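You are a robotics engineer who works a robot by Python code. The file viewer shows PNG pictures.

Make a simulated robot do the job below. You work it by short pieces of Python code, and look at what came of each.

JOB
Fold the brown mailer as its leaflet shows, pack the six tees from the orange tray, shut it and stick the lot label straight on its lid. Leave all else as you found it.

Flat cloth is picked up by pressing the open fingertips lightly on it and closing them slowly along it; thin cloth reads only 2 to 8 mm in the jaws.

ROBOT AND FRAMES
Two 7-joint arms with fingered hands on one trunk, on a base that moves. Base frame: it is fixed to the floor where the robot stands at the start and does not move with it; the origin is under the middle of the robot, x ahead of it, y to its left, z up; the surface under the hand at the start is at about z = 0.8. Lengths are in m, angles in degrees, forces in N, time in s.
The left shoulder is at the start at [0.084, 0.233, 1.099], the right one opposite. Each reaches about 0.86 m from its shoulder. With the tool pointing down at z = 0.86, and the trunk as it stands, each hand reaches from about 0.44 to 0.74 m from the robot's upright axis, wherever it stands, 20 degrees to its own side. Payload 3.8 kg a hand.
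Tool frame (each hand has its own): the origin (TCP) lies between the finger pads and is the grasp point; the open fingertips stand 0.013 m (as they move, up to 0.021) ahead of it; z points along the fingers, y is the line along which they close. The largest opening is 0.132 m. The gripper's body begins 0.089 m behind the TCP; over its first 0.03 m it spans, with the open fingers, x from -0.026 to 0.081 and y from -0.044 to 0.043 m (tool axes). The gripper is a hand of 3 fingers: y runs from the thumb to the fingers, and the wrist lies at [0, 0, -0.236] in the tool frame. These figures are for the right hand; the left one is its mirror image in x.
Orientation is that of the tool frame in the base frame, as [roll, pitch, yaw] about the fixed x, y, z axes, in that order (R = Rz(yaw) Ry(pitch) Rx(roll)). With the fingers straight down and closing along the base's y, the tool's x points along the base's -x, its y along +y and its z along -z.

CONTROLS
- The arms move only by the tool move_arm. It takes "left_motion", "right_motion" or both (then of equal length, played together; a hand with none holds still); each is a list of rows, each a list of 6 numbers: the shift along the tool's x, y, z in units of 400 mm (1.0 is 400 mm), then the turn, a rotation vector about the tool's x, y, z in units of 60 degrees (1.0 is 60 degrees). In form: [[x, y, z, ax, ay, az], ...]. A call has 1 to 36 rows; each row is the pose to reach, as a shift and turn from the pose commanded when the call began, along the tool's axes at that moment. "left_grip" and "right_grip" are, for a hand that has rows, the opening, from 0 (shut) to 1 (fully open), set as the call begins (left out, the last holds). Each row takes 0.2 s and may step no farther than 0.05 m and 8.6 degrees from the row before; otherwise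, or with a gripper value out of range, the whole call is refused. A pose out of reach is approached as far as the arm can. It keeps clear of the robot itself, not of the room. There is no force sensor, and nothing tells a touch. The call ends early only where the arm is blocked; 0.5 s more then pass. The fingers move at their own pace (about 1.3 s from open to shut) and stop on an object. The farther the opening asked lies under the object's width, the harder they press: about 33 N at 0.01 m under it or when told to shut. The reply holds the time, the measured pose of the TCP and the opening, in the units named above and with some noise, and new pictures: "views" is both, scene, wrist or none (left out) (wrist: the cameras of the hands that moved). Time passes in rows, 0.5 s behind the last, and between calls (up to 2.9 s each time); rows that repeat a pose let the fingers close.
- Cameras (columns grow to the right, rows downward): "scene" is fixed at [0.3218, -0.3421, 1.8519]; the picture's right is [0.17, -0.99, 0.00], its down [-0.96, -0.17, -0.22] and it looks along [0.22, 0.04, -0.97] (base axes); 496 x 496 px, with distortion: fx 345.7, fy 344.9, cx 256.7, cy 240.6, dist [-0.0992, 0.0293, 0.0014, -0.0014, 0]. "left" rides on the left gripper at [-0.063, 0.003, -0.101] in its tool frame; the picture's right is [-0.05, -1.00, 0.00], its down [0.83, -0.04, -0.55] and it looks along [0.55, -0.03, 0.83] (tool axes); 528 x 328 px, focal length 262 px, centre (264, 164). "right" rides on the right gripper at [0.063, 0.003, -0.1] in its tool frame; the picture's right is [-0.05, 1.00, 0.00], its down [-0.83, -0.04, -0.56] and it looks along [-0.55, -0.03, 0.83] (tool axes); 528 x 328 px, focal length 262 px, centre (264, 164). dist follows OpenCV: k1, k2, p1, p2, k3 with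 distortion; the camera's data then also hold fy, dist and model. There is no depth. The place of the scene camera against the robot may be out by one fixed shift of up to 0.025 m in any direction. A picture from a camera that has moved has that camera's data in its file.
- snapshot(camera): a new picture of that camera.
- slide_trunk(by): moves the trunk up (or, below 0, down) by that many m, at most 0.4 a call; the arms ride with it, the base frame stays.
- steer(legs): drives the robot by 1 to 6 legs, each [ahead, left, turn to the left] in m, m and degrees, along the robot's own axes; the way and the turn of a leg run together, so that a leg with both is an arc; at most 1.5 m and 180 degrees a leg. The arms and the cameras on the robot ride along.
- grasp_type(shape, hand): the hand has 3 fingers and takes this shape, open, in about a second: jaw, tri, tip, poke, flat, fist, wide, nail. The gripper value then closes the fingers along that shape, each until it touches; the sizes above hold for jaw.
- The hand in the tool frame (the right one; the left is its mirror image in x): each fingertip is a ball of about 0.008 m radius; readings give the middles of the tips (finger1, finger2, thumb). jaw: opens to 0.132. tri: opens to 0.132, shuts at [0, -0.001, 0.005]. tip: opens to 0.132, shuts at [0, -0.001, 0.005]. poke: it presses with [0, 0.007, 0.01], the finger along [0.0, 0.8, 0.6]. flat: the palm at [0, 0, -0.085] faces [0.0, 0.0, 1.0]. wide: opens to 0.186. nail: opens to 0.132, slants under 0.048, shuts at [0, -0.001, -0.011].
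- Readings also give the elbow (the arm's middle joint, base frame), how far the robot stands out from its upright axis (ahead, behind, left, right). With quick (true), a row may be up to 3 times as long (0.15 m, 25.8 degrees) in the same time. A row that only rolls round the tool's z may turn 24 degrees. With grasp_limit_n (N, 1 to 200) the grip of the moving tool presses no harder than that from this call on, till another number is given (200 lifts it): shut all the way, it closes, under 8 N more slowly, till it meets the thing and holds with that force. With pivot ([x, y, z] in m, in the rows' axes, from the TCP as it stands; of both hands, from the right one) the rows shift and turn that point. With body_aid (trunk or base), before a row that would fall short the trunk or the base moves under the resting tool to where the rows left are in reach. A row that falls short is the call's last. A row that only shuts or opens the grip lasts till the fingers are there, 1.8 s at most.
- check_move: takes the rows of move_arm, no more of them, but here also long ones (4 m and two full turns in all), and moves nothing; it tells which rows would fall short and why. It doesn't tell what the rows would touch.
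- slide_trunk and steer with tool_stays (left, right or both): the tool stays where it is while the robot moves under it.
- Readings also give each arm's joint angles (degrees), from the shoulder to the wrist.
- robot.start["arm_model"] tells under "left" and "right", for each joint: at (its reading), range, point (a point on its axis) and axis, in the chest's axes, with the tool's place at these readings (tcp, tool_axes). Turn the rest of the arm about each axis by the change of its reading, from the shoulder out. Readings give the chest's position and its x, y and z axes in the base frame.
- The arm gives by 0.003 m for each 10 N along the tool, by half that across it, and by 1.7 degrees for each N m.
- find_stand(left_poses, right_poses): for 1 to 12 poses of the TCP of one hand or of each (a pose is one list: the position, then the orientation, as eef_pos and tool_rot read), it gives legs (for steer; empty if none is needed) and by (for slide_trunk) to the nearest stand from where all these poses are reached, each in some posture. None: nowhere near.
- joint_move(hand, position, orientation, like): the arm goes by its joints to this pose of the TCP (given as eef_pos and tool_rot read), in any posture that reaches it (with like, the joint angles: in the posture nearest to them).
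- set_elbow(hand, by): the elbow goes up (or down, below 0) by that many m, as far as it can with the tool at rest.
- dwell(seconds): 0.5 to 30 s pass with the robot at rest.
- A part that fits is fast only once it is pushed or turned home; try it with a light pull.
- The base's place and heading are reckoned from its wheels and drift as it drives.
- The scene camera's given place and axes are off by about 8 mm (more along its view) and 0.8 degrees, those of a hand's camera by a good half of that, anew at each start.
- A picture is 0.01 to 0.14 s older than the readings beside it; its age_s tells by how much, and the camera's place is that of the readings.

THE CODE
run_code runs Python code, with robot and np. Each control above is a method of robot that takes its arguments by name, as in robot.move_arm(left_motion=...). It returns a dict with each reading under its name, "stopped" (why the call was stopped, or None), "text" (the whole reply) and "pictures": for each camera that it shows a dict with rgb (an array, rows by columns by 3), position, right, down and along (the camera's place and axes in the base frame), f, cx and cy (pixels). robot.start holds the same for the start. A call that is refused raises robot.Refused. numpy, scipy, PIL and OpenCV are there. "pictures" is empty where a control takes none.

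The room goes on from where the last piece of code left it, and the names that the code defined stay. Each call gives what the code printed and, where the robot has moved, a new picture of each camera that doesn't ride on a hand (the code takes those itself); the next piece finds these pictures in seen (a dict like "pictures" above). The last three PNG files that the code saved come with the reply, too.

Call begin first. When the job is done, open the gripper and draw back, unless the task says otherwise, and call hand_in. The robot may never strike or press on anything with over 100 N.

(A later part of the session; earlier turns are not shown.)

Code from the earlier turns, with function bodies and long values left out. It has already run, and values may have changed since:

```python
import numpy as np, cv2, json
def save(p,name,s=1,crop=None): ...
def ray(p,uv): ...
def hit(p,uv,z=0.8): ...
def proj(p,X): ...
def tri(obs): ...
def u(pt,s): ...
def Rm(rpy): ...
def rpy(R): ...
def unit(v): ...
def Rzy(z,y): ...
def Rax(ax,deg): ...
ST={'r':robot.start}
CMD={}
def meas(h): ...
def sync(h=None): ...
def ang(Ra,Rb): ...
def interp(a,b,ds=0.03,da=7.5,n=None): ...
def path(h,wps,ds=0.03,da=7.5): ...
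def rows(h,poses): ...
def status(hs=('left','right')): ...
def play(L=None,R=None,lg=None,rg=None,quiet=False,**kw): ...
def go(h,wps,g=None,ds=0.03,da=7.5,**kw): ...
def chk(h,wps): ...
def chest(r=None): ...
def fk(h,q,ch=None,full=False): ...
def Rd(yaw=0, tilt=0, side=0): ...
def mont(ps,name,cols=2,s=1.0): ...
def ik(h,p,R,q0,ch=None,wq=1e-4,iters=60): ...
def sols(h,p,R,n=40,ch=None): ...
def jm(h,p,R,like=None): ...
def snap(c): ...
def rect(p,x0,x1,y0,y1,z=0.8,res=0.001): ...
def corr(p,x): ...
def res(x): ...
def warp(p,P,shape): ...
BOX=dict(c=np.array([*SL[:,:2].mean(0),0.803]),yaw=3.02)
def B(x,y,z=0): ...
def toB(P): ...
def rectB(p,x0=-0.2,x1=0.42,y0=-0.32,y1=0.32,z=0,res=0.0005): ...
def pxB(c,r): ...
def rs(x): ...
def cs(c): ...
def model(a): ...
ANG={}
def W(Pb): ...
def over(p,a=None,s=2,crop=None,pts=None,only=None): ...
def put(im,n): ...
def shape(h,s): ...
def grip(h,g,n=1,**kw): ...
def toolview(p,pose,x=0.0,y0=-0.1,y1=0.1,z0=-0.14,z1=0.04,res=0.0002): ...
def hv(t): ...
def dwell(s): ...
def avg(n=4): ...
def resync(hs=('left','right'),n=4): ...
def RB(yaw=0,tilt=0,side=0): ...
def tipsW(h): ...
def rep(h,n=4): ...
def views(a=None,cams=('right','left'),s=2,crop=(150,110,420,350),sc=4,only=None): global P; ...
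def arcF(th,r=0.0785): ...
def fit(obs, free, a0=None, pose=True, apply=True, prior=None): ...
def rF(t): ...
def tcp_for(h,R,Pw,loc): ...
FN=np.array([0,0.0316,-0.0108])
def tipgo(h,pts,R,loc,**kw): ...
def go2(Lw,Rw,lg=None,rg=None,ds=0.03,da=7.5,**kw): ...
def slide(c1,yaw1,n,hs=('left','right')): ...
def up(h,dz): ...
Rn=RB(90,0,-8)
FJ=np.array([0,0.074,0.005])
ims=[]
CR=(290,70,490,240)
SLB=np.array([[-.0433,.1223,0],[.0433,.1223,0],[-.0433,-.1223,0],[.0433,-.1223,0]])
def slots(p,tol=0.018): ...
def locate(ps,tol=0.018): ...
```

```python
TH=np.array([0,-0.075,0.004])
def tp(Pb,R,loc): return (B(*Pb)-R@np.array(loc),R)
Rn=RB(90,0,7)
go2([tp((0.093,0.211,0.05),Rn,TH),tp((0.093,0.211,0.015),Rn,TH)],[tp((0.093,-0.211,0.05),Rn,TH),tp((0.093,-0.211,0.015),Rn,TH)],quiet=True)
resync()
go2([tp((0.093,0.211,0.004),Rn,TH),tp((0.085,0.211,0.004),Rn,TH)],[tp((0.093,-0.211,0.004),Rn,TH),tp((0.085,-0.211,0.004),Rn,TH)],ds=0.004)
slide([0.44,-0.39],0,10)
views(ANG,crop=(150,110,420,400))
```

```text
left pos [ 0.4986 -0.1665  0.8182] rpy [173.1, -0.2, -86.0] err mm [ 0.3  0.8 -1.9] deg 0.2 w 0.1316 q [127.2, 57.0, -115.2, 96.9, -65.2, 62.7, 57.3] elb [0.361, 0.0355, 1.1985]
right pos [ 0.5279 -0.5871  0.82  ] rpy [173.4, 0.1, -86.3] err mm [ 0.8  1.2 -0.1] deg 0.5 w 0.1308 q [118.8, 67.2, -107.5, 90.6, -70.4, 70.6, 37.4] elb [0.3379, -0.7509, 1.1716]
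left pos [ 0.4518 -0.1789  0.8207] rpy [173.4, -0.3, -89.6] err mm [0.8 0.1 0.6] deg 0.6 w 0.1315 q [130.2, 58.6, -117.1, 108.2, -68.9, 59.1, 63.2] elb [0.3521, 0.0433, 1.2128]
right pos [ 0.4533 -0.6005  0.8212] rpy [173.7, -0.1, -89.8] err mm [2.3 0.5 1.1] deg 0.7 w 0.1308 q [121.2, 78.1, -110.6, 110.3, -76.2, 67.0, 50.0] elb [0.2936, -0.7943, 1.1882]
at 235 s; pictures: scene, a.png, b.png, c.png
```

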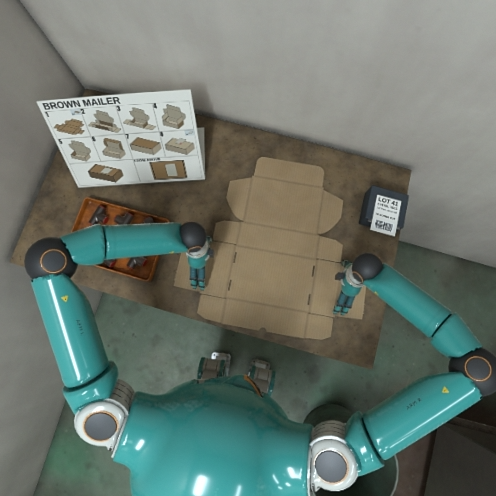

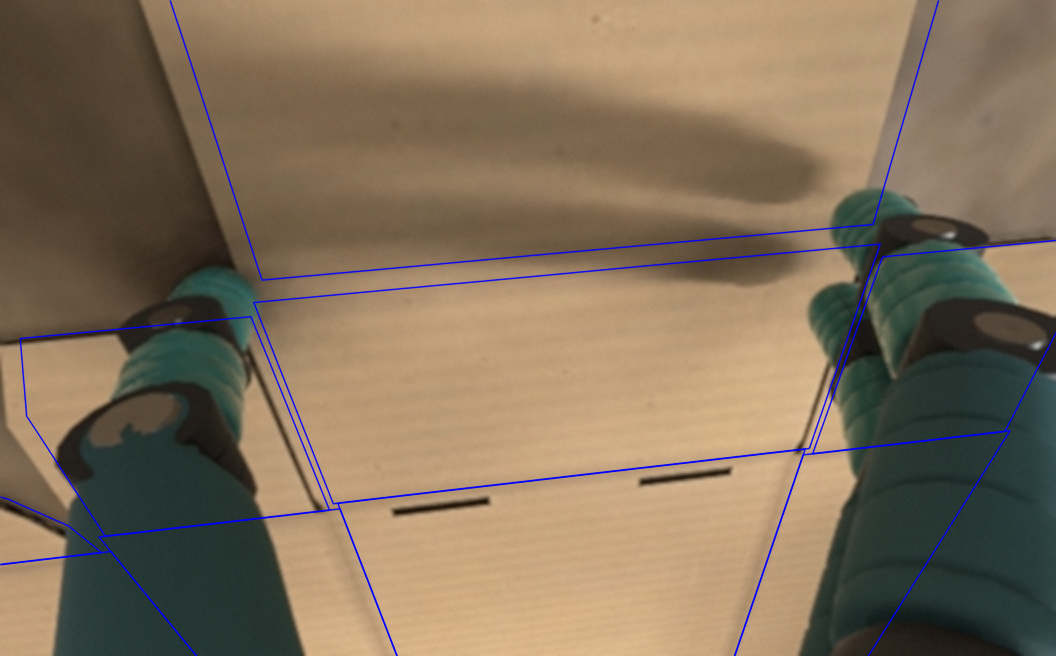

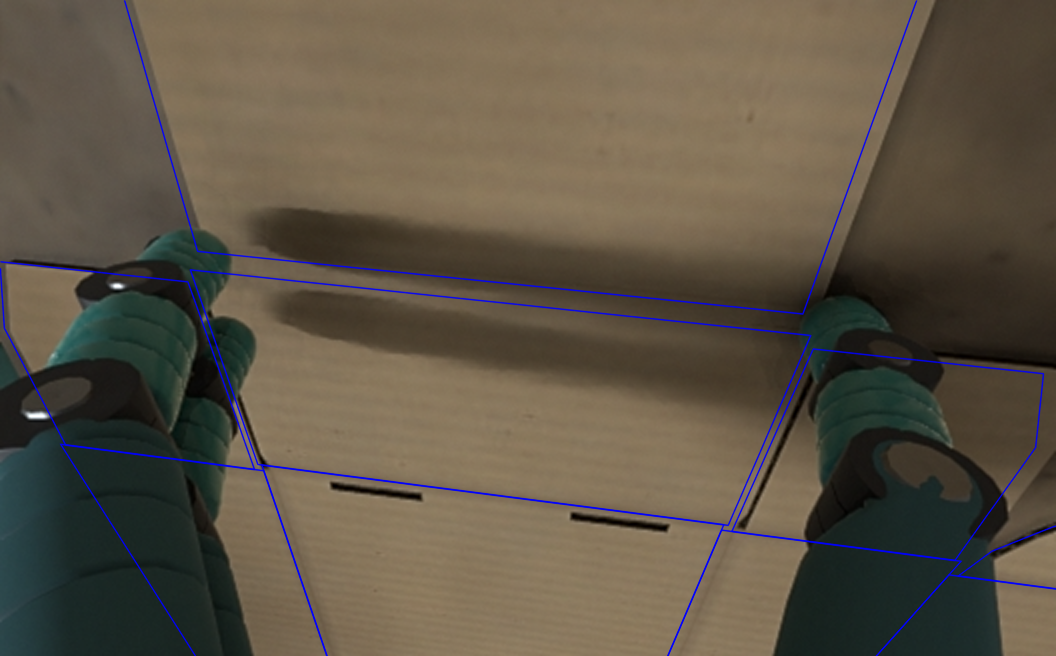

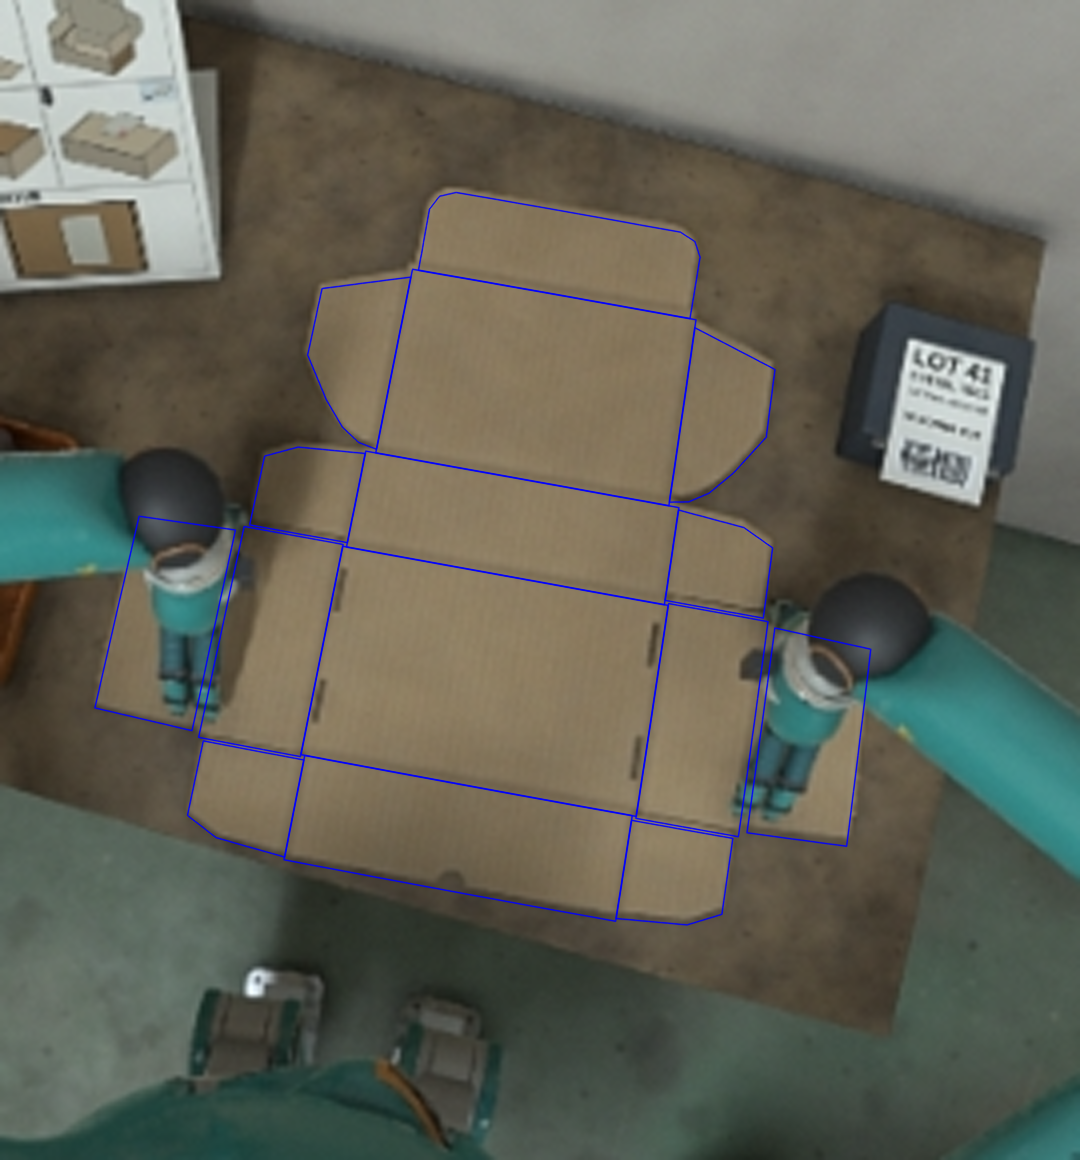

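```python
slide([0.367,-0.405],-5,12)
go2([(CMD['left'][0]+[0.004,0.002,0.004],None),up('left',0.05)],[(CMD['right'][0]+[0.004,-0.002,0.004],None),up('right',0.05)],quiet=True)
go2([(B(0.05,0.15,0.15),RB(90,10))],[(B(0.05,-0.15,0.15),RB(90,-10))],quiet=True)
locate([cs('left'),cs('right')]);c_before=(BOX['c'].copy(),BOX['yaw'])
S2=cs('scene');put(over(S2,ANG,4,(150,130,420,400)),'c.png')
r=robot.steer(legs=[[-0.16,-0.03,0]]);ST['r']=r;sync();print(r['stopped'],r['robot x, y, heading'])
resync()
go2([(B(0.0,0.13,0.15),RB(90,15))],[(B(0.0,-0.13,0.15),RB(90,-15))])
locate([cs('left'),cs('right')])
```

```text
left pos [ 0.3975 -0.1953  0.8212] rpy [173.7, -0.3, -94.5] err mm [1.1 0.5 1.1] deg 0.9 w 0.1316 q [132.2, 58.6, -117.3, 119.7, -74.2, 56.6, 71.0] elb [0.3512, 0.0388, 1.2221]
right pos [ 0.3607 -0.6151  0.8199] rpy [173.4, 0.2, -94.9] err mm [ 1.1  1.1 -0.2] deg 0.5 w 0.1308 q [120.5, 91.2, -111.7, 130.0, -83.7, 66.1, 63.0] elb [0.2293, -0.8366, 1.1878]
box [ 0.3685 -0.4027  0.803 ] -5.14 [0, 1, 2, 3, 2, 3, 0, 1] res mm [0.6 0.5 0.5 0.4 0.1 0.1 0.3 0.7]
None [-0.162, -0.3587, -0.0]
left pos [ 0.3783 -0.2719  0.9518] rpy [179.7, 15.2, -95.3] err mm [-1.9  1.3 -1.2] deg 0.4 w 0.1316 q [141.7, 39.8, -111.5, 82.4, -63.7, 83.5, 55.5] elb [0.204, -0.1021, 1.2608]
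right pos [ 0.3567 -0.5311  0.9523] rpy [180.0, -14.9, -95.2] err mm [-0.2  1.  -0.7] deg 0.1 w 0.1299 q [136.3, 56.2, -104.5, 94.7, -71.0, 88.7, 65.4] elb [0.1912, -0.7092, 1.2443]
box [ 0.3692 -0.4011  0.803 ] -5.16 [0, 1, 2, 3, 2, 3, 0, 1] res mm [0.9 0.9 0.9 1.1 0.7 0.5 1.5 1.4]
at 247 s; pictures: scene, c.png
```

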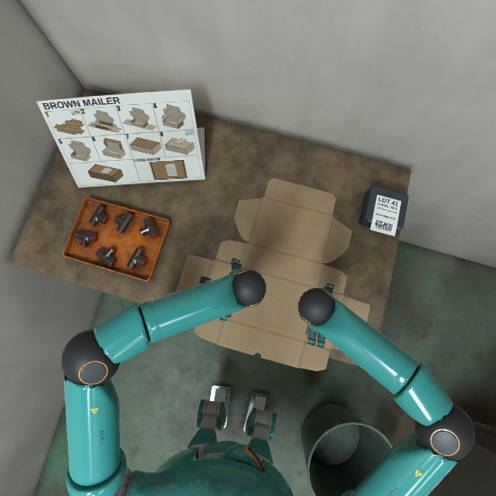

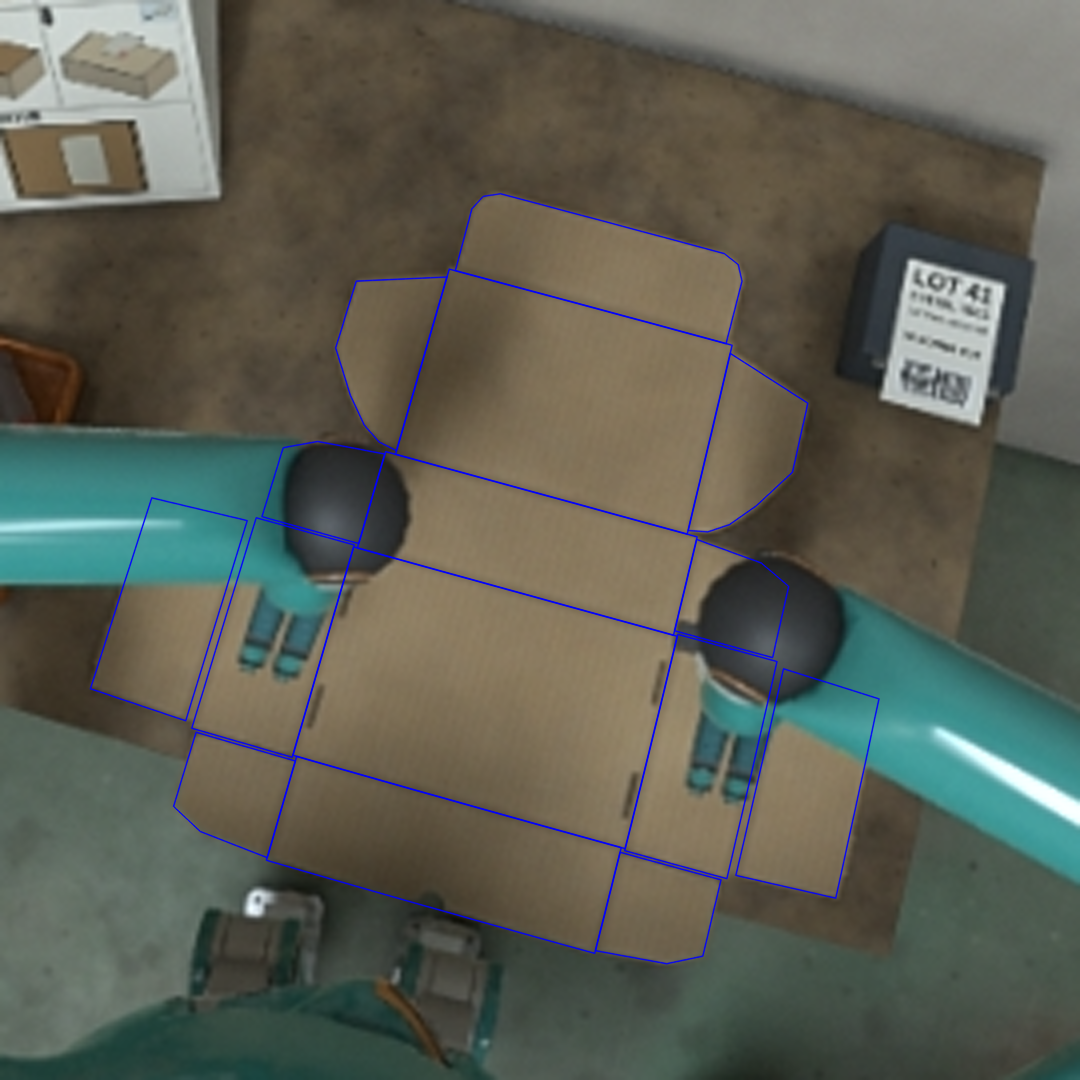

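```python
go('left',[(B(0.02,0.075,0.06),RB(0)),(B(0.02,0.065,0.022),RB(0))],g=0.5,quiet=True)
go('left',[(B(0.02,0.065,0.0105),None)],ds=0.005,quiet=True);rep('left',2)
shape('right','nail')
Rn=RB(90,0,-30)
def ballF(th,rho=0.064,d=0.0105):
    t=np.radians(th);return np.array([-0.0815-rho*np.cos(t)-d*np.sin(t),0,rho*np.sin(t)-d*np.cos(t)])
Y=np.array([0,-0.065,0])
w=[tp((-0.185,-0.065,0.06),Rn,FN),tp((-0.185,-0.065,-0.014),Rn,FN)]
print(chk('right',w))
go('right',w[:1],g=0.36);print(ST['r']['right_fingertips'])
go('right',w[1:],ds=0.015)
go('right',[tp(ballF(-3)+Y,Rn,FN)],ds=0.01)
ims=[over(cs('right'),{'F':0},1.2)]
go('right',[tp(ballF(t)+Y,Rn,FN) for t in range(0,31,5)]);ims.append(over(cs('right'),{'F':30},1.2));ims.append(over(cs('left'),{'F':30},1.2))
go('right',[tp(ballF(t)+Y,Rn,FN) for t in range(35,61,5)]);ims.append(over(cs('right'),{'F':60},1.2));ims.append(over(cs('left'),{'F':60},1.2))
mont(ims,'a.png',2)
```

```text
left cmd [0.02   0.065  0.0105] meas [0.0191 0.0643 0.0133] d [-0.9 -0.7  2.9] rot [-0.4  0.  -0.3] tipsB [[0.0304, 0.1052, 0.0086], [0.0067, 0.1057, 0.0085], [0.0193, 0.0217, 0.0084]]
right nail 0.1299 [[0.0115, 0.074, 0.0055], [-0.012, 0.0743, 0.0055], [-0.0002, -0.0742, 0.0041]]
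right hand would fall short: row 2 (row 2: joint 1, 4 at its end (1 is at the shoulder); short by 0.011 m and 2.0 degrees; another posture of the arm reaches the last pose; with body_aid the robot looks for a place from which the rows are in reach)
right fingertips at the last pose, as now bent (base frame): [[0.15, -0.458, 0.754], [0.152, -0.434, 0.754], [0.279, -0.457, 0.829]]
right pos [ 0.2238 -0.4579  0.8769] rpy [-152.2, -1.3, -95.5] err mm [12.  -5.8  7.5] deg 2.6 w 0.0481 q [154.3, 42.5, -126.2, 143.8, -113.3, 57.3, 139.6] elb [0.1696, -0.6243, 1.3189]
[[0.0119, 0.0311, -0.0116], [-0.0119, 0.0308, -0.011], [0.001, -0.0337, -0.0091]]
right pos [ 0.2209 -0.4599  0.8024] rpy [-152.2, -1.4, -95.5] err mm [ 9.1 -7.8  7. ] deg 2.6 w 0.0492 q [137.9, 38.9, -124.5, 141.8, -126.8, 67.0, 146.3] elb [0.2237, -0.6173, 1.2303]
right pos [ 0.2618 -0.4632  0.8   ] rpy [-152.2, -1.4, -95.4] err mm [10.1 -7.4  4.4] deg 2.6 w 0.0489 q [138.3, 42.2, -126.3, 135.6, -125.7, 61.9, 138.1] elb [0.2175, -0.6371, 1.2287]
right pos [ 0.2646 -0.4642  0.836 ] rpy [-152.0, -1.3, -95.6] err mm [10.2 -8.2  3.6] deg 2.4 w 0.0488 q [144.2, 45.5, -125.0, 137.1, -119.2, 60.7, 133.4] elb [0.1985, -0.6487, 1.2587]
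right pos [ 0.284  -0.464   0.8627] rpy [-152.1, -1.4, -95.5] err mm [10.1 -6.2  3.1] deg 2.5 w 0.0483 q [146.3, 50.0, -122.8, 134.4, -113.0, 60.0, 124.3] elb [0.1846, -0.6688, 1.2744]
at 262 s; pictures: scene, a.png
```

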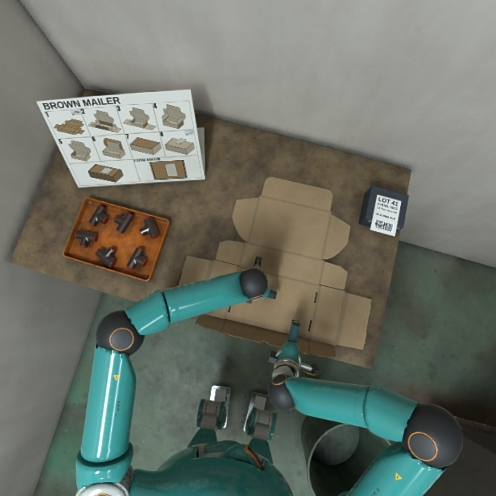

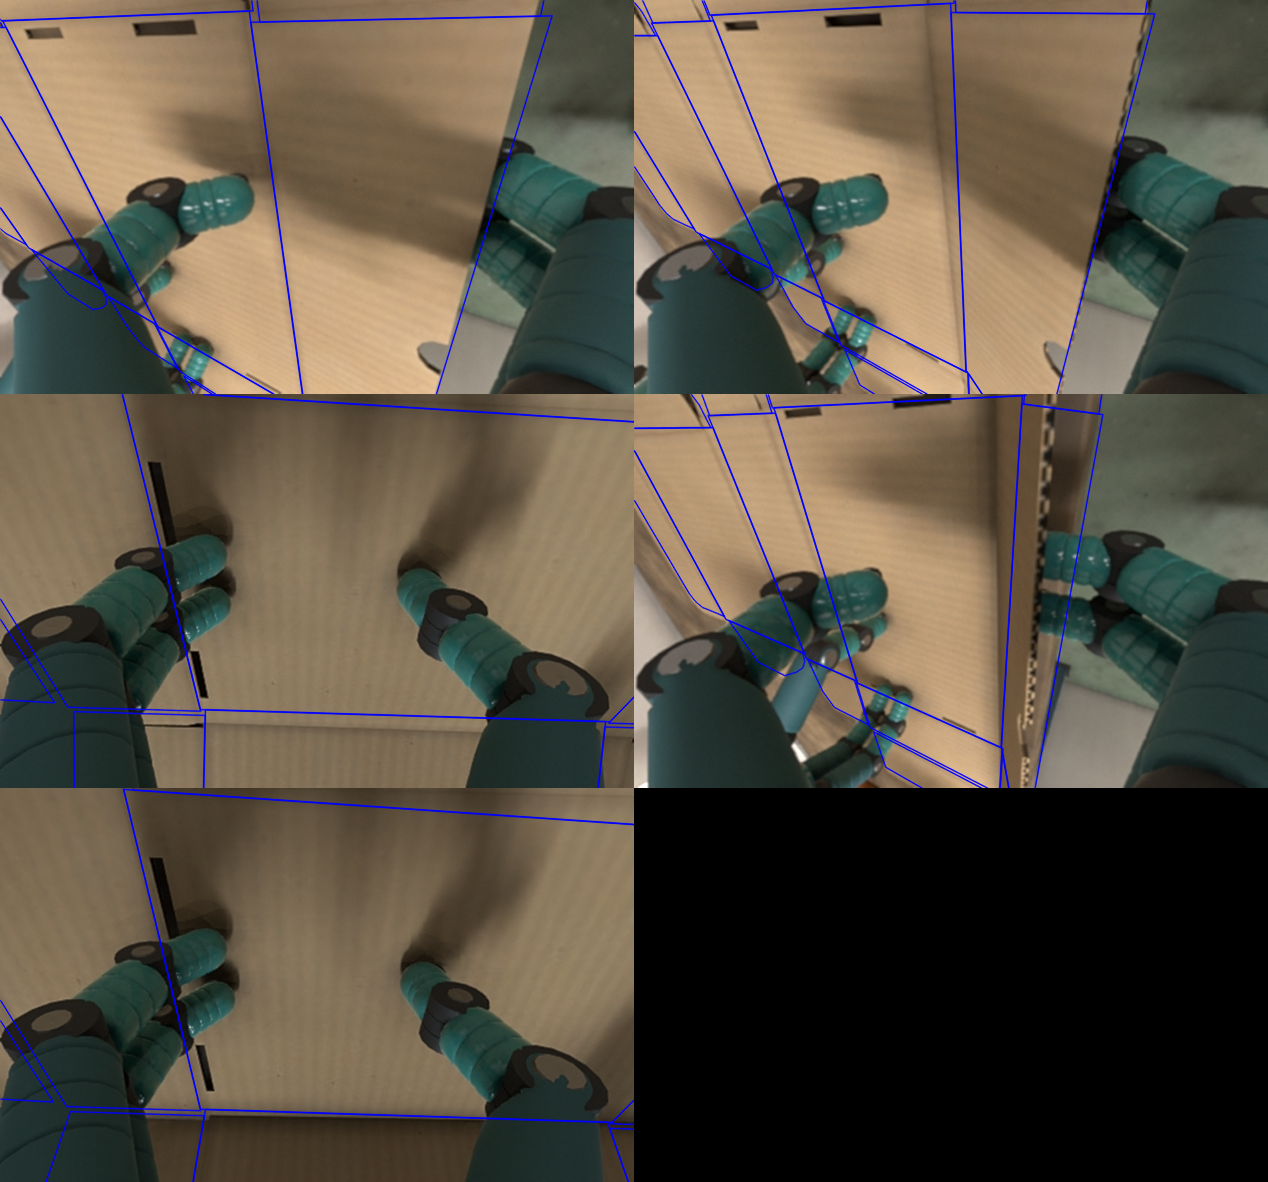

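```python
class Halt(Exception): pass
def play(L=None,R=None,lg=None,rg=None,quiet=False,check=True,**kw):
    P={'left':L,'right':R};P={k:list(v) for k,v in P.items() if v}
    n=max(len(v) for v in P.values())
    for k in P: P[k]+= [P[k][-1]]*(n-len(P[k]))
    i=0
    while i<n:
        j=min(n,i+36)
        while j>i+1 and any(max(ang(CMD[h][1],x[1]) for x in P[h][i:j])>150 for h in P): j-=1
        a={}
        for h in P: a[h+'_motion']=rows(h,P[h][i:j])
        if check:
            t=robot.check_move(**a)['text']
            if 'short' in t: raise Halt('NOT MOVED: '+t)
        a.update(kw)
        if lg is not None and 'left' in P: a['left_grip']=float(lg)
        if rg is not None and 'right' in P: a['right_grip']=float(rg)
        r=robot.move_arm(**a);ST['r']=r
        for h in P: CMD[h]=P[h][j-1]
        if r['stopped'] or 'short' in r['text']:
            print('STOPPED',r['stopped'],[l for l in r['text'].split('\n') if 'short' in l or 'stop' in l]);status(list(P))
            for h in P: sync(h)
            raise Halt('stopped')
        for h in P:
            e=np.linalg.norm(meas(h)[0]-CMD[h][0])
            if e>0.009: print('WARN',h,'off by',round(e,4))
        i=j
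    if not quiet: status(list(P))
    return True
resync(['right'])
c=toB(CMD['right'][0]+CMD['right'][1]@FN);print(c)
Rn=RB(90,0,-25)
go('right',[tp(ballF(t)+Y,Rn,FN) for t in (65,55,45,35)],quiet=True)
go('right',[tp((-0.165,-0.065,0.03),Rn,FN)],quiet=True)
views({'F':40},crop=(150,130,420,400))
```

```text
[-0.112  -0.0701  0.0549]
at 266 s; pictures: scene, a.png, b.png, c.png
```

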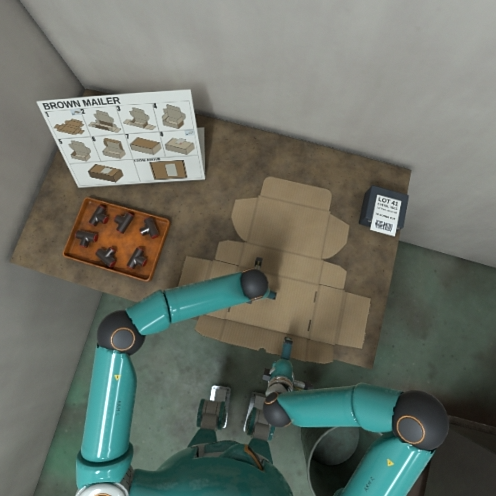

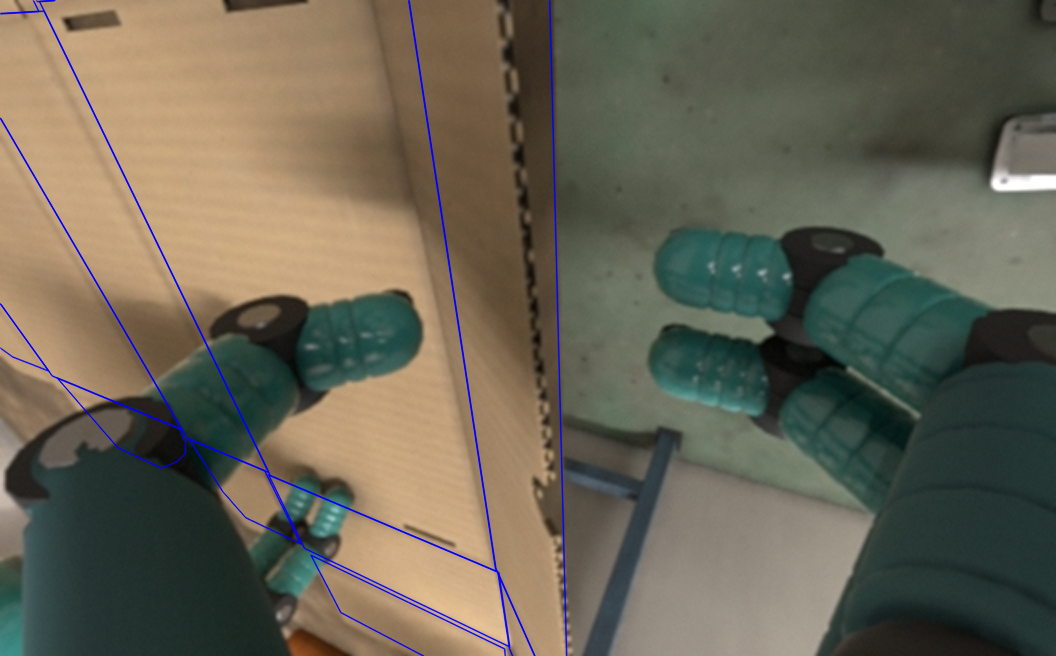

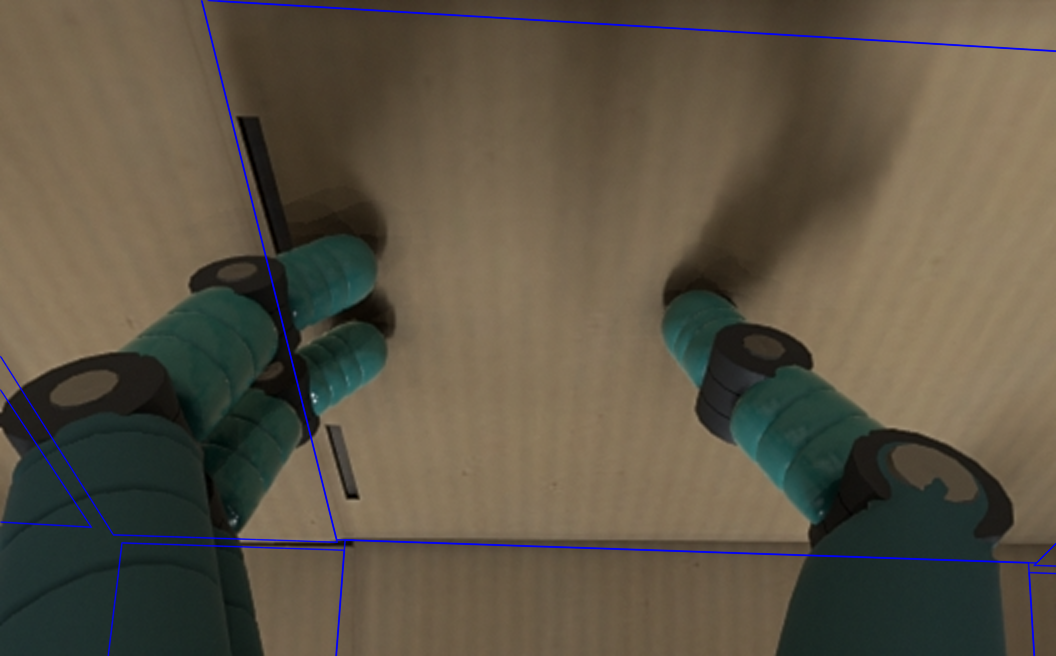

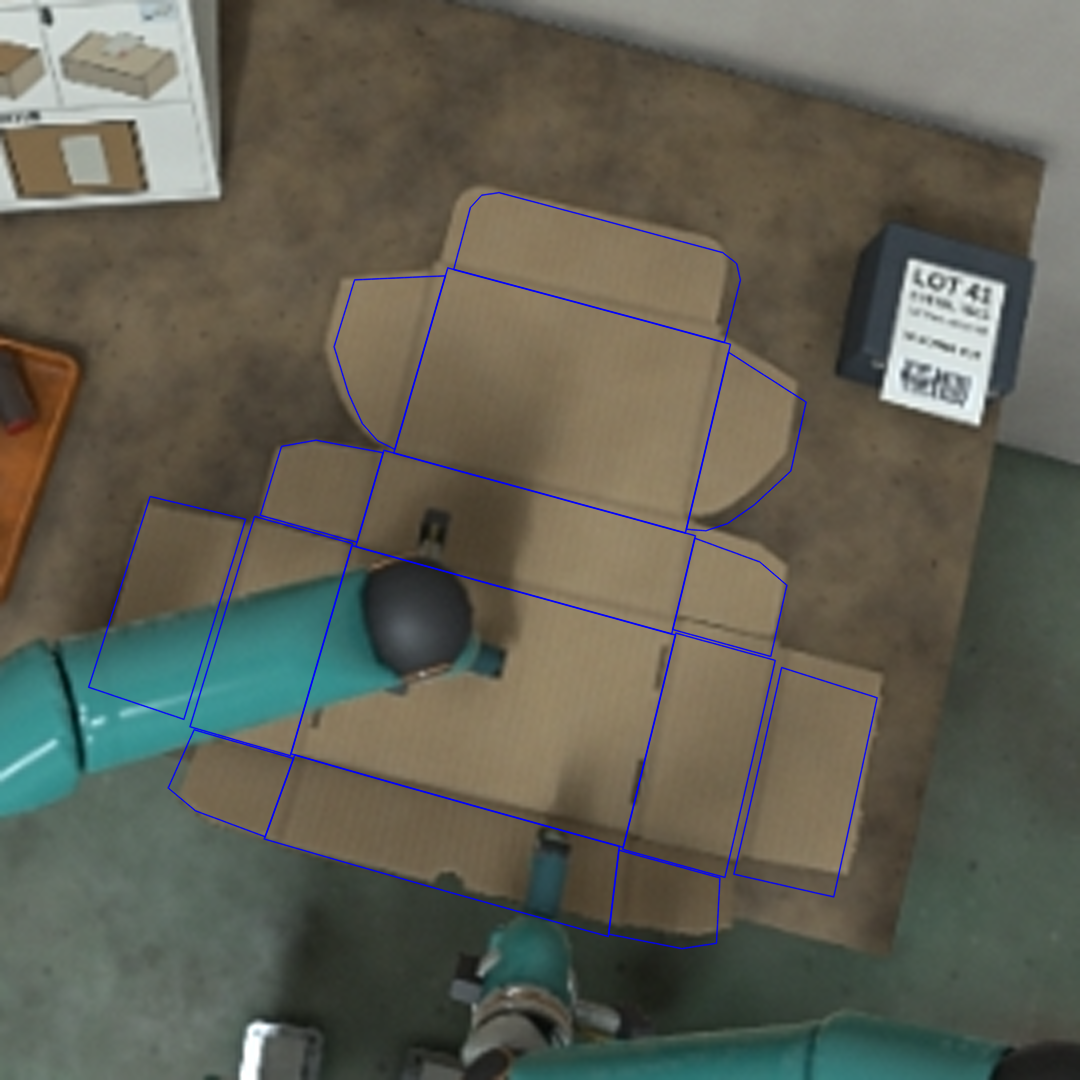

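```python
go('left',[up('left',0.04),(B(0.03,0.1,0.14),RB(45,15))],quiet=True)
BOX['yaw']=-3.4;BOX['c']=BOX['c']+[0.004,0.002,0]
locate([cs('left')])
ANG['F']=40
views(ANG,crop=(150,130,420,400))
```

```text
box [ 0.3746 -0.4037  0.803 ] -2.64 [1, 2] res mm [0.5 0.5]
at 269 s; pictures: scene, a.png, b.png, c.png
```

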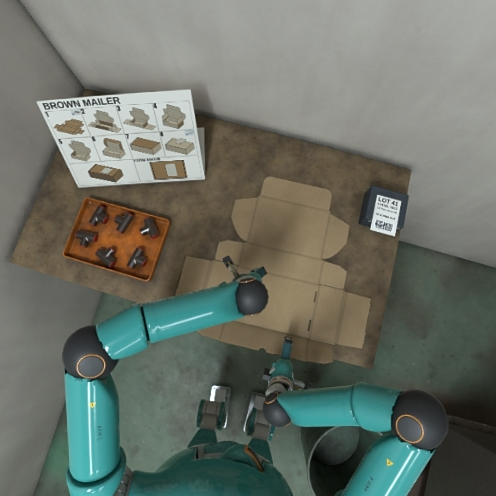

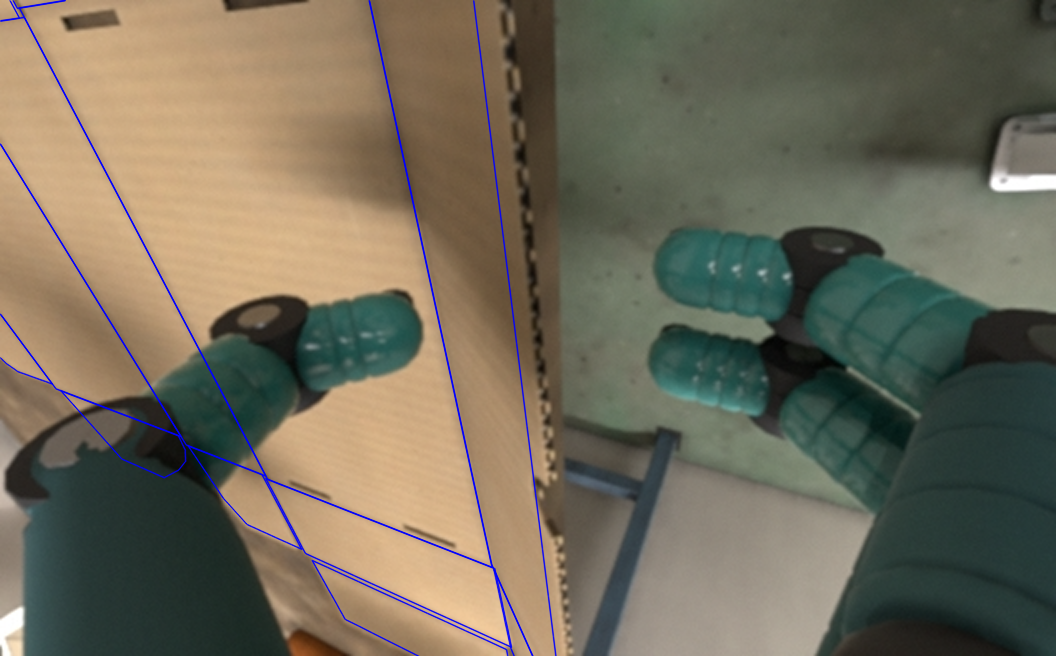

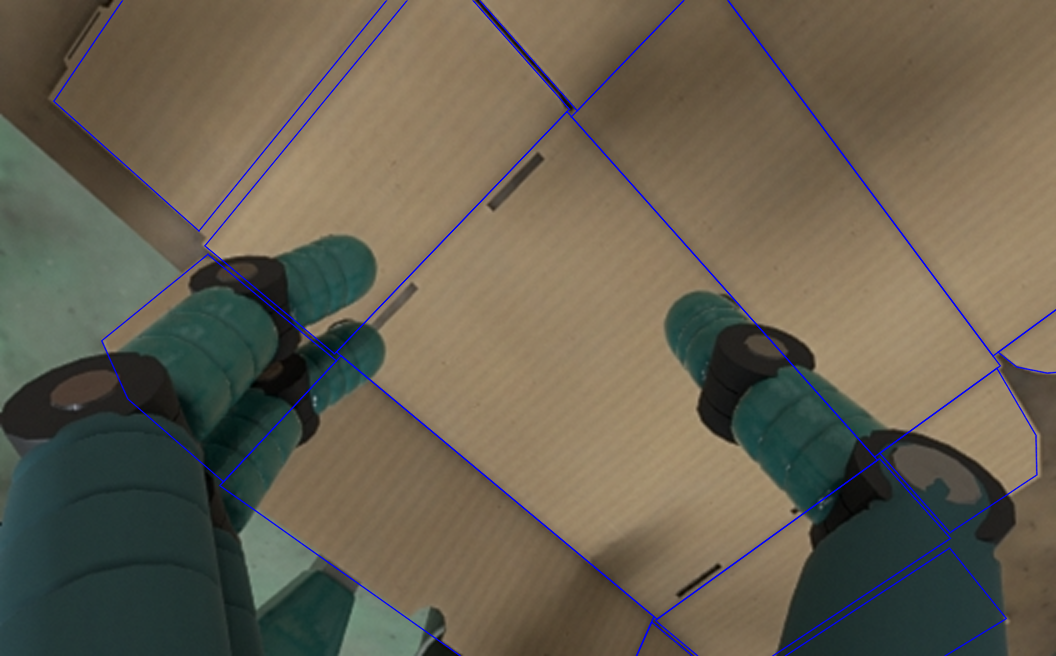

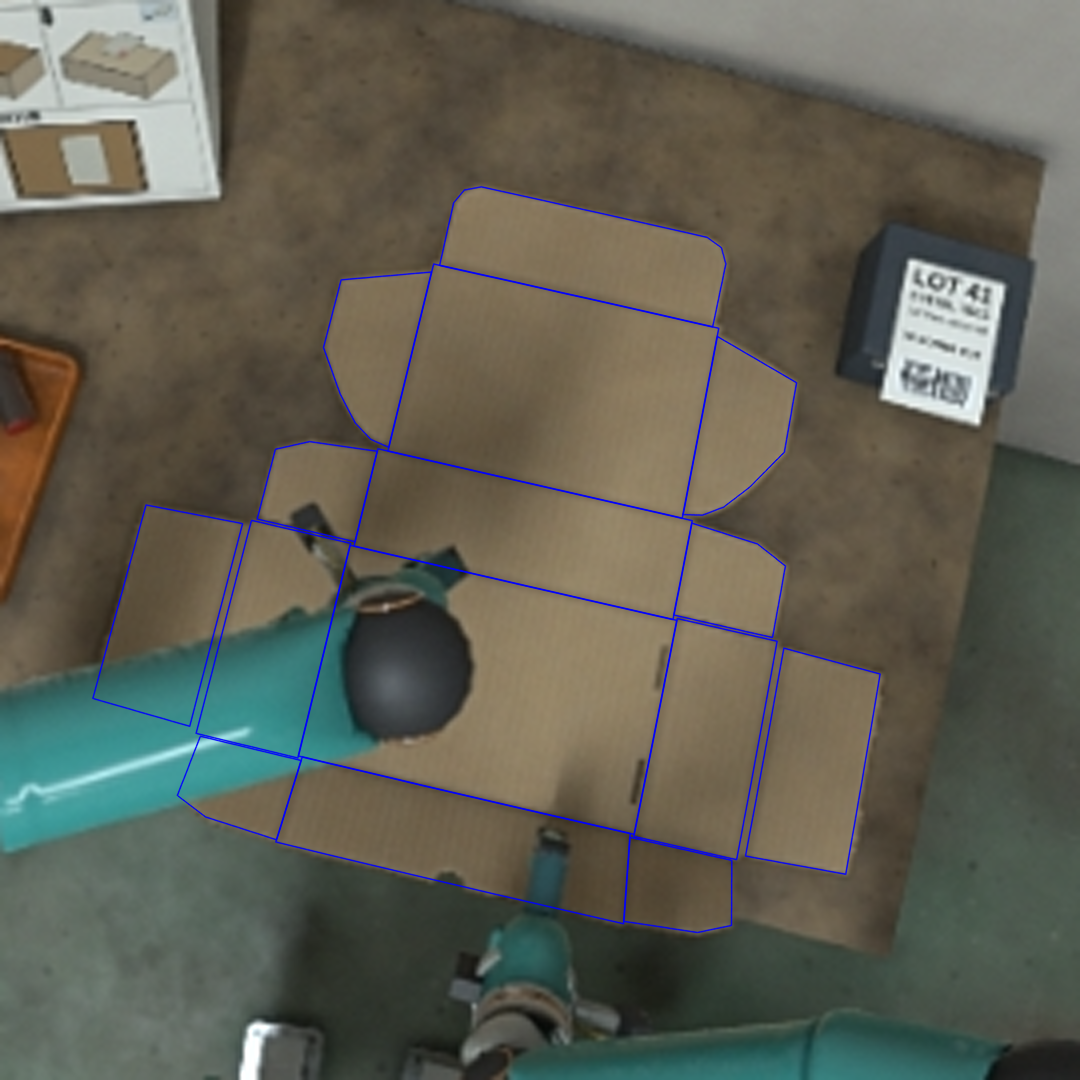

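```python
ANG['F']=37
_J={0:([(.038,-.042),(.020,-.010),(.002,.004)],[(-.040,-.042),(-.017,-.015),(-.005,.0035)]),
    .4:([(.060,-.049),(.052,-.012),(.034,.005)],[(-.059,-.049),(-.043,-.017),(-.0355,.004)]),
    1:([(.066,-.053),(.078,-.017),(.074,.005)],[(-.062,-.051),(-.073,-.017),(-.075,.004)])}
def hand_sph(h,g):
    if g=='nail': f,t=np.array([(.067,-.054),(.055,-.019),(.0315,-.011)]),np.array([(-.066,-.052),(-.054,-.018),(-.032,-.012)])
    else:
        ks=[0,.4,1];f,t=[np.array([[np.interp(g,ks,[_J[k][s][i][j] for k in ks]) for j in (0,1)] for i in range(3)]) for s in (0,1)]
    S=[]
    def cap(a,b,r,n,tag):
        for p in np.linspace(a,b,n): S.append((p,r,tag))
    for x,ch,b,nm in ((.012,f,(.032,-.096),'f'),(-.012,f,(.032,-.096),'f'),(0,t,(-.03,-.091),'t')):
        c=[np.array([x,*b])]+[np.array([x,*q]) for q in ch]
        cap(c[0],c[1],.011,7,nm+'1');cap(c[1],c[2],.0095,6,nm+'2');cap(c[2],c[3],.008,5,nm+'3')
    cap((0,-.019,-.112),(0,.019,-.112),.028,4,'palm');cap((0,0,-.13),(0,0,-.236),.035,6,'neck')
    sx=1 if h=='right' else -1
    cap((sx*.068,0,-.107),(sx*.085,0,-.135),.017,3,'cam');cap((sx*.04,0,-.15),(sx*.08,0,-.14),.012,3,'cam');cap((-sx*.04,0,-.13),(-sx*.05,0,-.135),.016,2,'aux')
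    return np.array([s[0] for s in S]),np.array([s[1] for s in S]),[s[2] for s in S]
def polyd(P,poly):
    n=unit(np.cross(poly[1]-poly[0],poly[2]-poly[0]));d=(P-poly[0])@n;Q=P-d[:,None]*n
    sg=[];best=np.full(len(P),9.)
    for i in range(len(poly)):
        a,b=poly[i],poly[(i+1)%len(poly)];e=b-a;sg.append(np.cross(e,Q-a)@n)
        t=np.clip((P-a)@e/(e@e),0,1);best=np.minimum(best,np.linalg.norm(P-a-t[:,None]*e,axis=1))
    sg=np.array(sg);ins=(sg>=-1e-9).all(0)|(sg<=1e-9).all(0)
    return np.where(ins,abs(d),best)
def body(h,pose,g,arm=True):
    C,r,tag=hand_sph(h,g);C=C@pose[1].T+pose[0]
    if arm:
        q,e=ik(h,pose[0],pose[1],ST['r'][h+'_joint angles']);pts=fk(h,q,None,True)[2]
        C=np.r_[C,np.linspace(pts[5],pts[3],10)];r=np.r_[r,np.linspace(.036,.052,10)];tag=tag+['arm']*10
    return C,r,tag
def clear(h,pose,g,a=None,thr=0.012,arm=True,M=None):
    C,r,tag=body(h,pose,g,arm);Cb=toB(C);o={}
    for n,poly in (M or model(ANG if a is None else a)).items():
        if n[0]=='_':continue
        d=polyd(Cb,poly)-r;k=np.argmin(d)
        if d[k]<thr:o[n]=(int(round(d[k]*1000)),tag[k])
    d=C[:,2]-r-0.8;k=np.argmin(d)
    if d[k]<thr:o['table']=(int(round(d[k]*1000)),tag[k])
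    return o
def hh(pl,gl,pr,gr):
    A,ra,ta=body('left',pl,gl);C,rc,tc=body('right',pr,gr);d=np.linalg.norm(A[:,None]-C[None],axis=2)-ra[:,None]-rc[None]
    i,j=np.unravel_index(np.argmin(d),d.shape);return int(d[i,j]*1000),ta[i],tc[j]
HK=np.array([0.0815,0,0])
def rotK(P,phi): return (np.array(P)-HK)@Rax([0,1,0],phi).T+HK
def tilted(phi,F):
    m=model({'F':F,'K':phi});return {k:rotK(v,phi) for k,v in m.items() if k[0]!='_'}
Lh=(B(0.128,0.03,0.008),RB(0,-12))
Y=np.array([0,-0.04,0]);Rn=RB(90,0,-25)
for phi in (0,20,40,55,62):
    pr=tp(rotK(ballF(45),phi)+Y,Rn,FN);M=tilted(phi,45)
    print(phi,toB(pr[0]),clear('right',pr,'nail',M=M),clear('left',Lh,1,M=M),hh(Lh,1,pr,'nail'))
print(chk('left',[(Lh[0]+[0,0,0.03],Lh[1]),Lh]))
```

```text
0 [-0.101  -0.04    0.0414] {'F': (2, 'f3')} {'K': (-7, 'f3'), 'table': (-4, 'f3')} (126, 'arm', 'aux')
20 [-0.075  -0.04    0.1129] {'F': (2, 'f3')} {'K': (-7, 'f3'), 'table': (-4, 'f3')} (85, 'arm', 'aux')
40 [-0.0262 -0.04    0.1712] {'F': (2, 'f3')} {'K': (-7, 'f3'), 'table': (-4, 'f3')} (64, 'arm', 'aux')
55 [ 0.022  -0.04    0.2019] {'F': (3, 'f3')} {'F': (11, 'arm'), 'K': (-7, 'f3'), 'table': (-4, 'f3')} (59, 'arm', 't2')
62 [ 0.0469 -0.04    0.2118] {'F': (3, 'f3')} {'F': (0, 'arm'), 'Fl': (12, 'arm'), 'K': (-7, 'f3'), 'table': (-4, 'f3')} (49, 'arm', 't2')
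left hand would fall short: row 2, 3 (row 2: the arm is stretched; short by 0.045 m and 14.0 degrees; no clear posture reaches the last pose from here; it does with the base 0.1 m ahead and 0.0 to the left and the trunk moved by -0.15; it does with the tool turned by [-1.0, -30.0, 0.0] degrees about the base axes; with body_aid the robot looks for a place from which the rows are in reach)
left fingertips at the last pose, as now bent (base frame): [[0.515, -0.338, 0.802], [0.492, -0.336, 0.807], [0.5, -0.421, 0.806]]
at 269 s; pictures: scene
```

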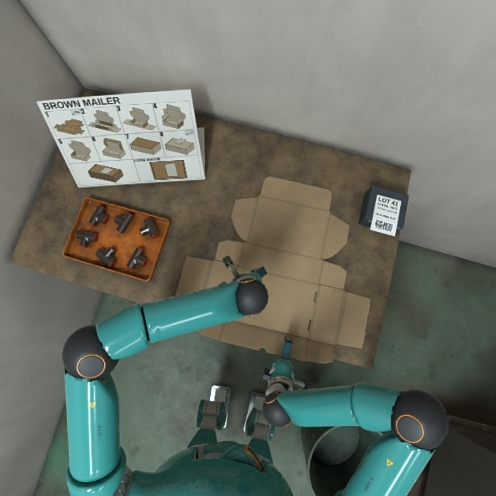

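```python
def steer(legs,**kw):
    r=robot.steer(legs=legs,**kw);ST['r']=r;sync();print('steer',r['stopped'],r['robot x, y, heading'],r['stands out']);resync()
go('right',[tp((-0.175,-0.065,0.045),RB(90,0,-20),FN),tp((-0.15,-0.08,0.12),RB(90,0,-10),FN)],quiet=True)
steer([[0.07,0,0]])
go('left',[(B(0.06,0.08,0.14),RB(20,15))],g=1,quiet=True)
locate([cs('left'),cs('right')])
Lh=(B(0.132,0.035,0.0075),RB(0,-3))
print(chk('left',[(Lh[0]+[0,0,0.03],Lh[1]),Lh]))
Y=np.array([0,-0.04,0]);Rn=RB(90,0,-15)
print(chk('right',[tp((-0.16,-0.04,0.08),Rn,FN),tp((-0.16,-0.04,0.03),Rn,FN)]+[tp(rotK(ballF(45),phi)+Y,Rn,FN) for phi in (0,20,40,58)]))
for phi in (0,20,40,50,58):
    pr=tp(rotK(ballF(45),phi)+Y,Rn,FN);M=tilted(phi,45)
    print(phi,toB(pr[0]),clear('right',pr,'nail',M=M),clear('left',Lh,1,M=M),hh(Lh,1,pr,'nail'))
```

```text
steer None [-0.0877, -0.3583, 0.1] [0.614, 0.28, 0.335, 0.451]
box [ 0.3757 -0.4028  0.803 ] -2.55 [1, 0, 2, 2, 3, 1, 0] res mm [0.6 0.8 1.5 0.6 0.4 0.5 1.1]
every row is in reach
left fingertips at the last pose, as now bent (base frame): [[0.523, -0.301, 0.805], [0.499, -0.3, 0.806], [0.505, -0.45, 0.806]]
every row is in reach
right fingertips at the last pose, as now bent (base frame): [[0.371, -0.456, 1.006], [0.372, -0.432, 1.006], [0.434, -0.446, 1.024]]
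0 [-0.1009 -0.04    0.0356] {'F': (2, 'f3')} {'K': (-6, 'f3'), 'Kl': (8, 'f3'), 'D': (8, 'f3'), 'table': (-3, 'f3')} (137, 'aux', 't1')
20 [-0.0749 -0.04    0.1071] {'F': (2, 'f3')} {'K': (-6, 'f3'), 'Kl': (8, 'f3'), 'D': (8, 'f3'), 'table': (-3, 'f3')} (112, 'aux', 't2')
40 [-0.0261 -0.04    0.1654] {'F': (2, 'f3')} {'K': (-6, 'f3'), 'Kl': (8, 'f3'), 'D': (8, 'f3'), 'table': (-3, 'f3')} (88, 'aux', 't2')
50 [ 0.0052 -0.04    0.1873] {'F': (2, 'f3')} {'K': (-6, 'f3'), 'Kl': (8, 'f3'), 'D': (8, 'f3'), 'table': (-3, 'f3')} (67, 'arm', 't1')
58 [ 0.0326 -0.04    0.2007] {'F': (3, 'f3')} {'K': (-6, 'f3'), 'Kl': (8, 'f3'), 'D': (8, 'f3'), 'table': (-3, 'f3')} (52, 'arm', 't2')
at 275 s; pictures: scene
```

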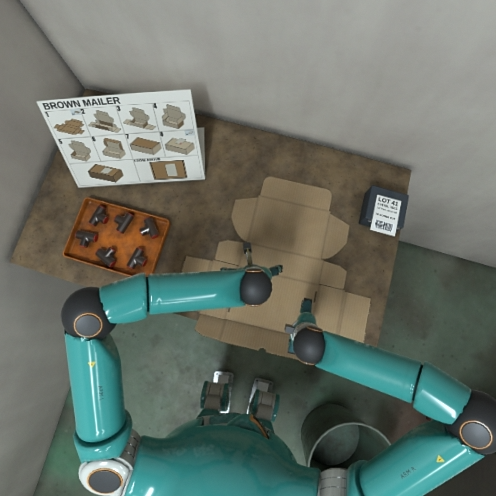

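```python
go('left',[(Lh[0]+[0,0,0.02],Lh[1])],quiet=True);go('left',[Lh],ds=0.006,quiet=True);rep('left',2)
go('right',[tp((-0.16,-0.04,0.08),Rn,FN),tp((-0.16,-0.04,0.016),Rn,FN),tp(ballF(35,0.046)+Y,Rn,FN)],ds=0.02,quiet=True)
print(clear('right',CMD['right'],'nail'))
go('right',[tp(rotK(ballF(42,0.046),phi)+Y,Rn,FN) for phi in np.arange(0,26,2.5)])
def overM(p,M,s=2,crop=None):
    global model
    m0=model;model=lambda a:M
    try: return over(p,{},s,crop)
    finally: model=m0
def viewsM(M,crop=(150,130,420,400)):
    global P
    P={c:cs(c) for c in ('left','right','scene')}
    put(overM(P['right'],M),'a.png');put(overM(P['left'],M),'b.png');put(overM(P['scene'],M,4,crop),'c.png')
viewsM(tilted(24,45))
```

```text
left cmd [0.132  0.035  0.0075] meas [0.1305 0.0326 0.0115] d [-1.5 -2.4  4. ] rot [-0.1 -0.2  0.1] tipsB [[0.1425, 0.1069, 0.0062], [0.1183, 0.1063, 0.0071], [0.13, -0.0415, 0.0069]]
{'F': (4, 'f3')}
right pos [ 0.3123 -0.4402  0.9063] rpy [-165.1, -0.2, -92.5] err mm [-1.1 -0.2 -1.6] deg 0.2 w 0.0483 q [151.4, 54.3, -116.3, 132.6, -87.0, 56.9, 104.8] elb [0.2334, -0.6879, 1.3052]
at 285 s; pictures: scene, a.png, b.png, c.png
```

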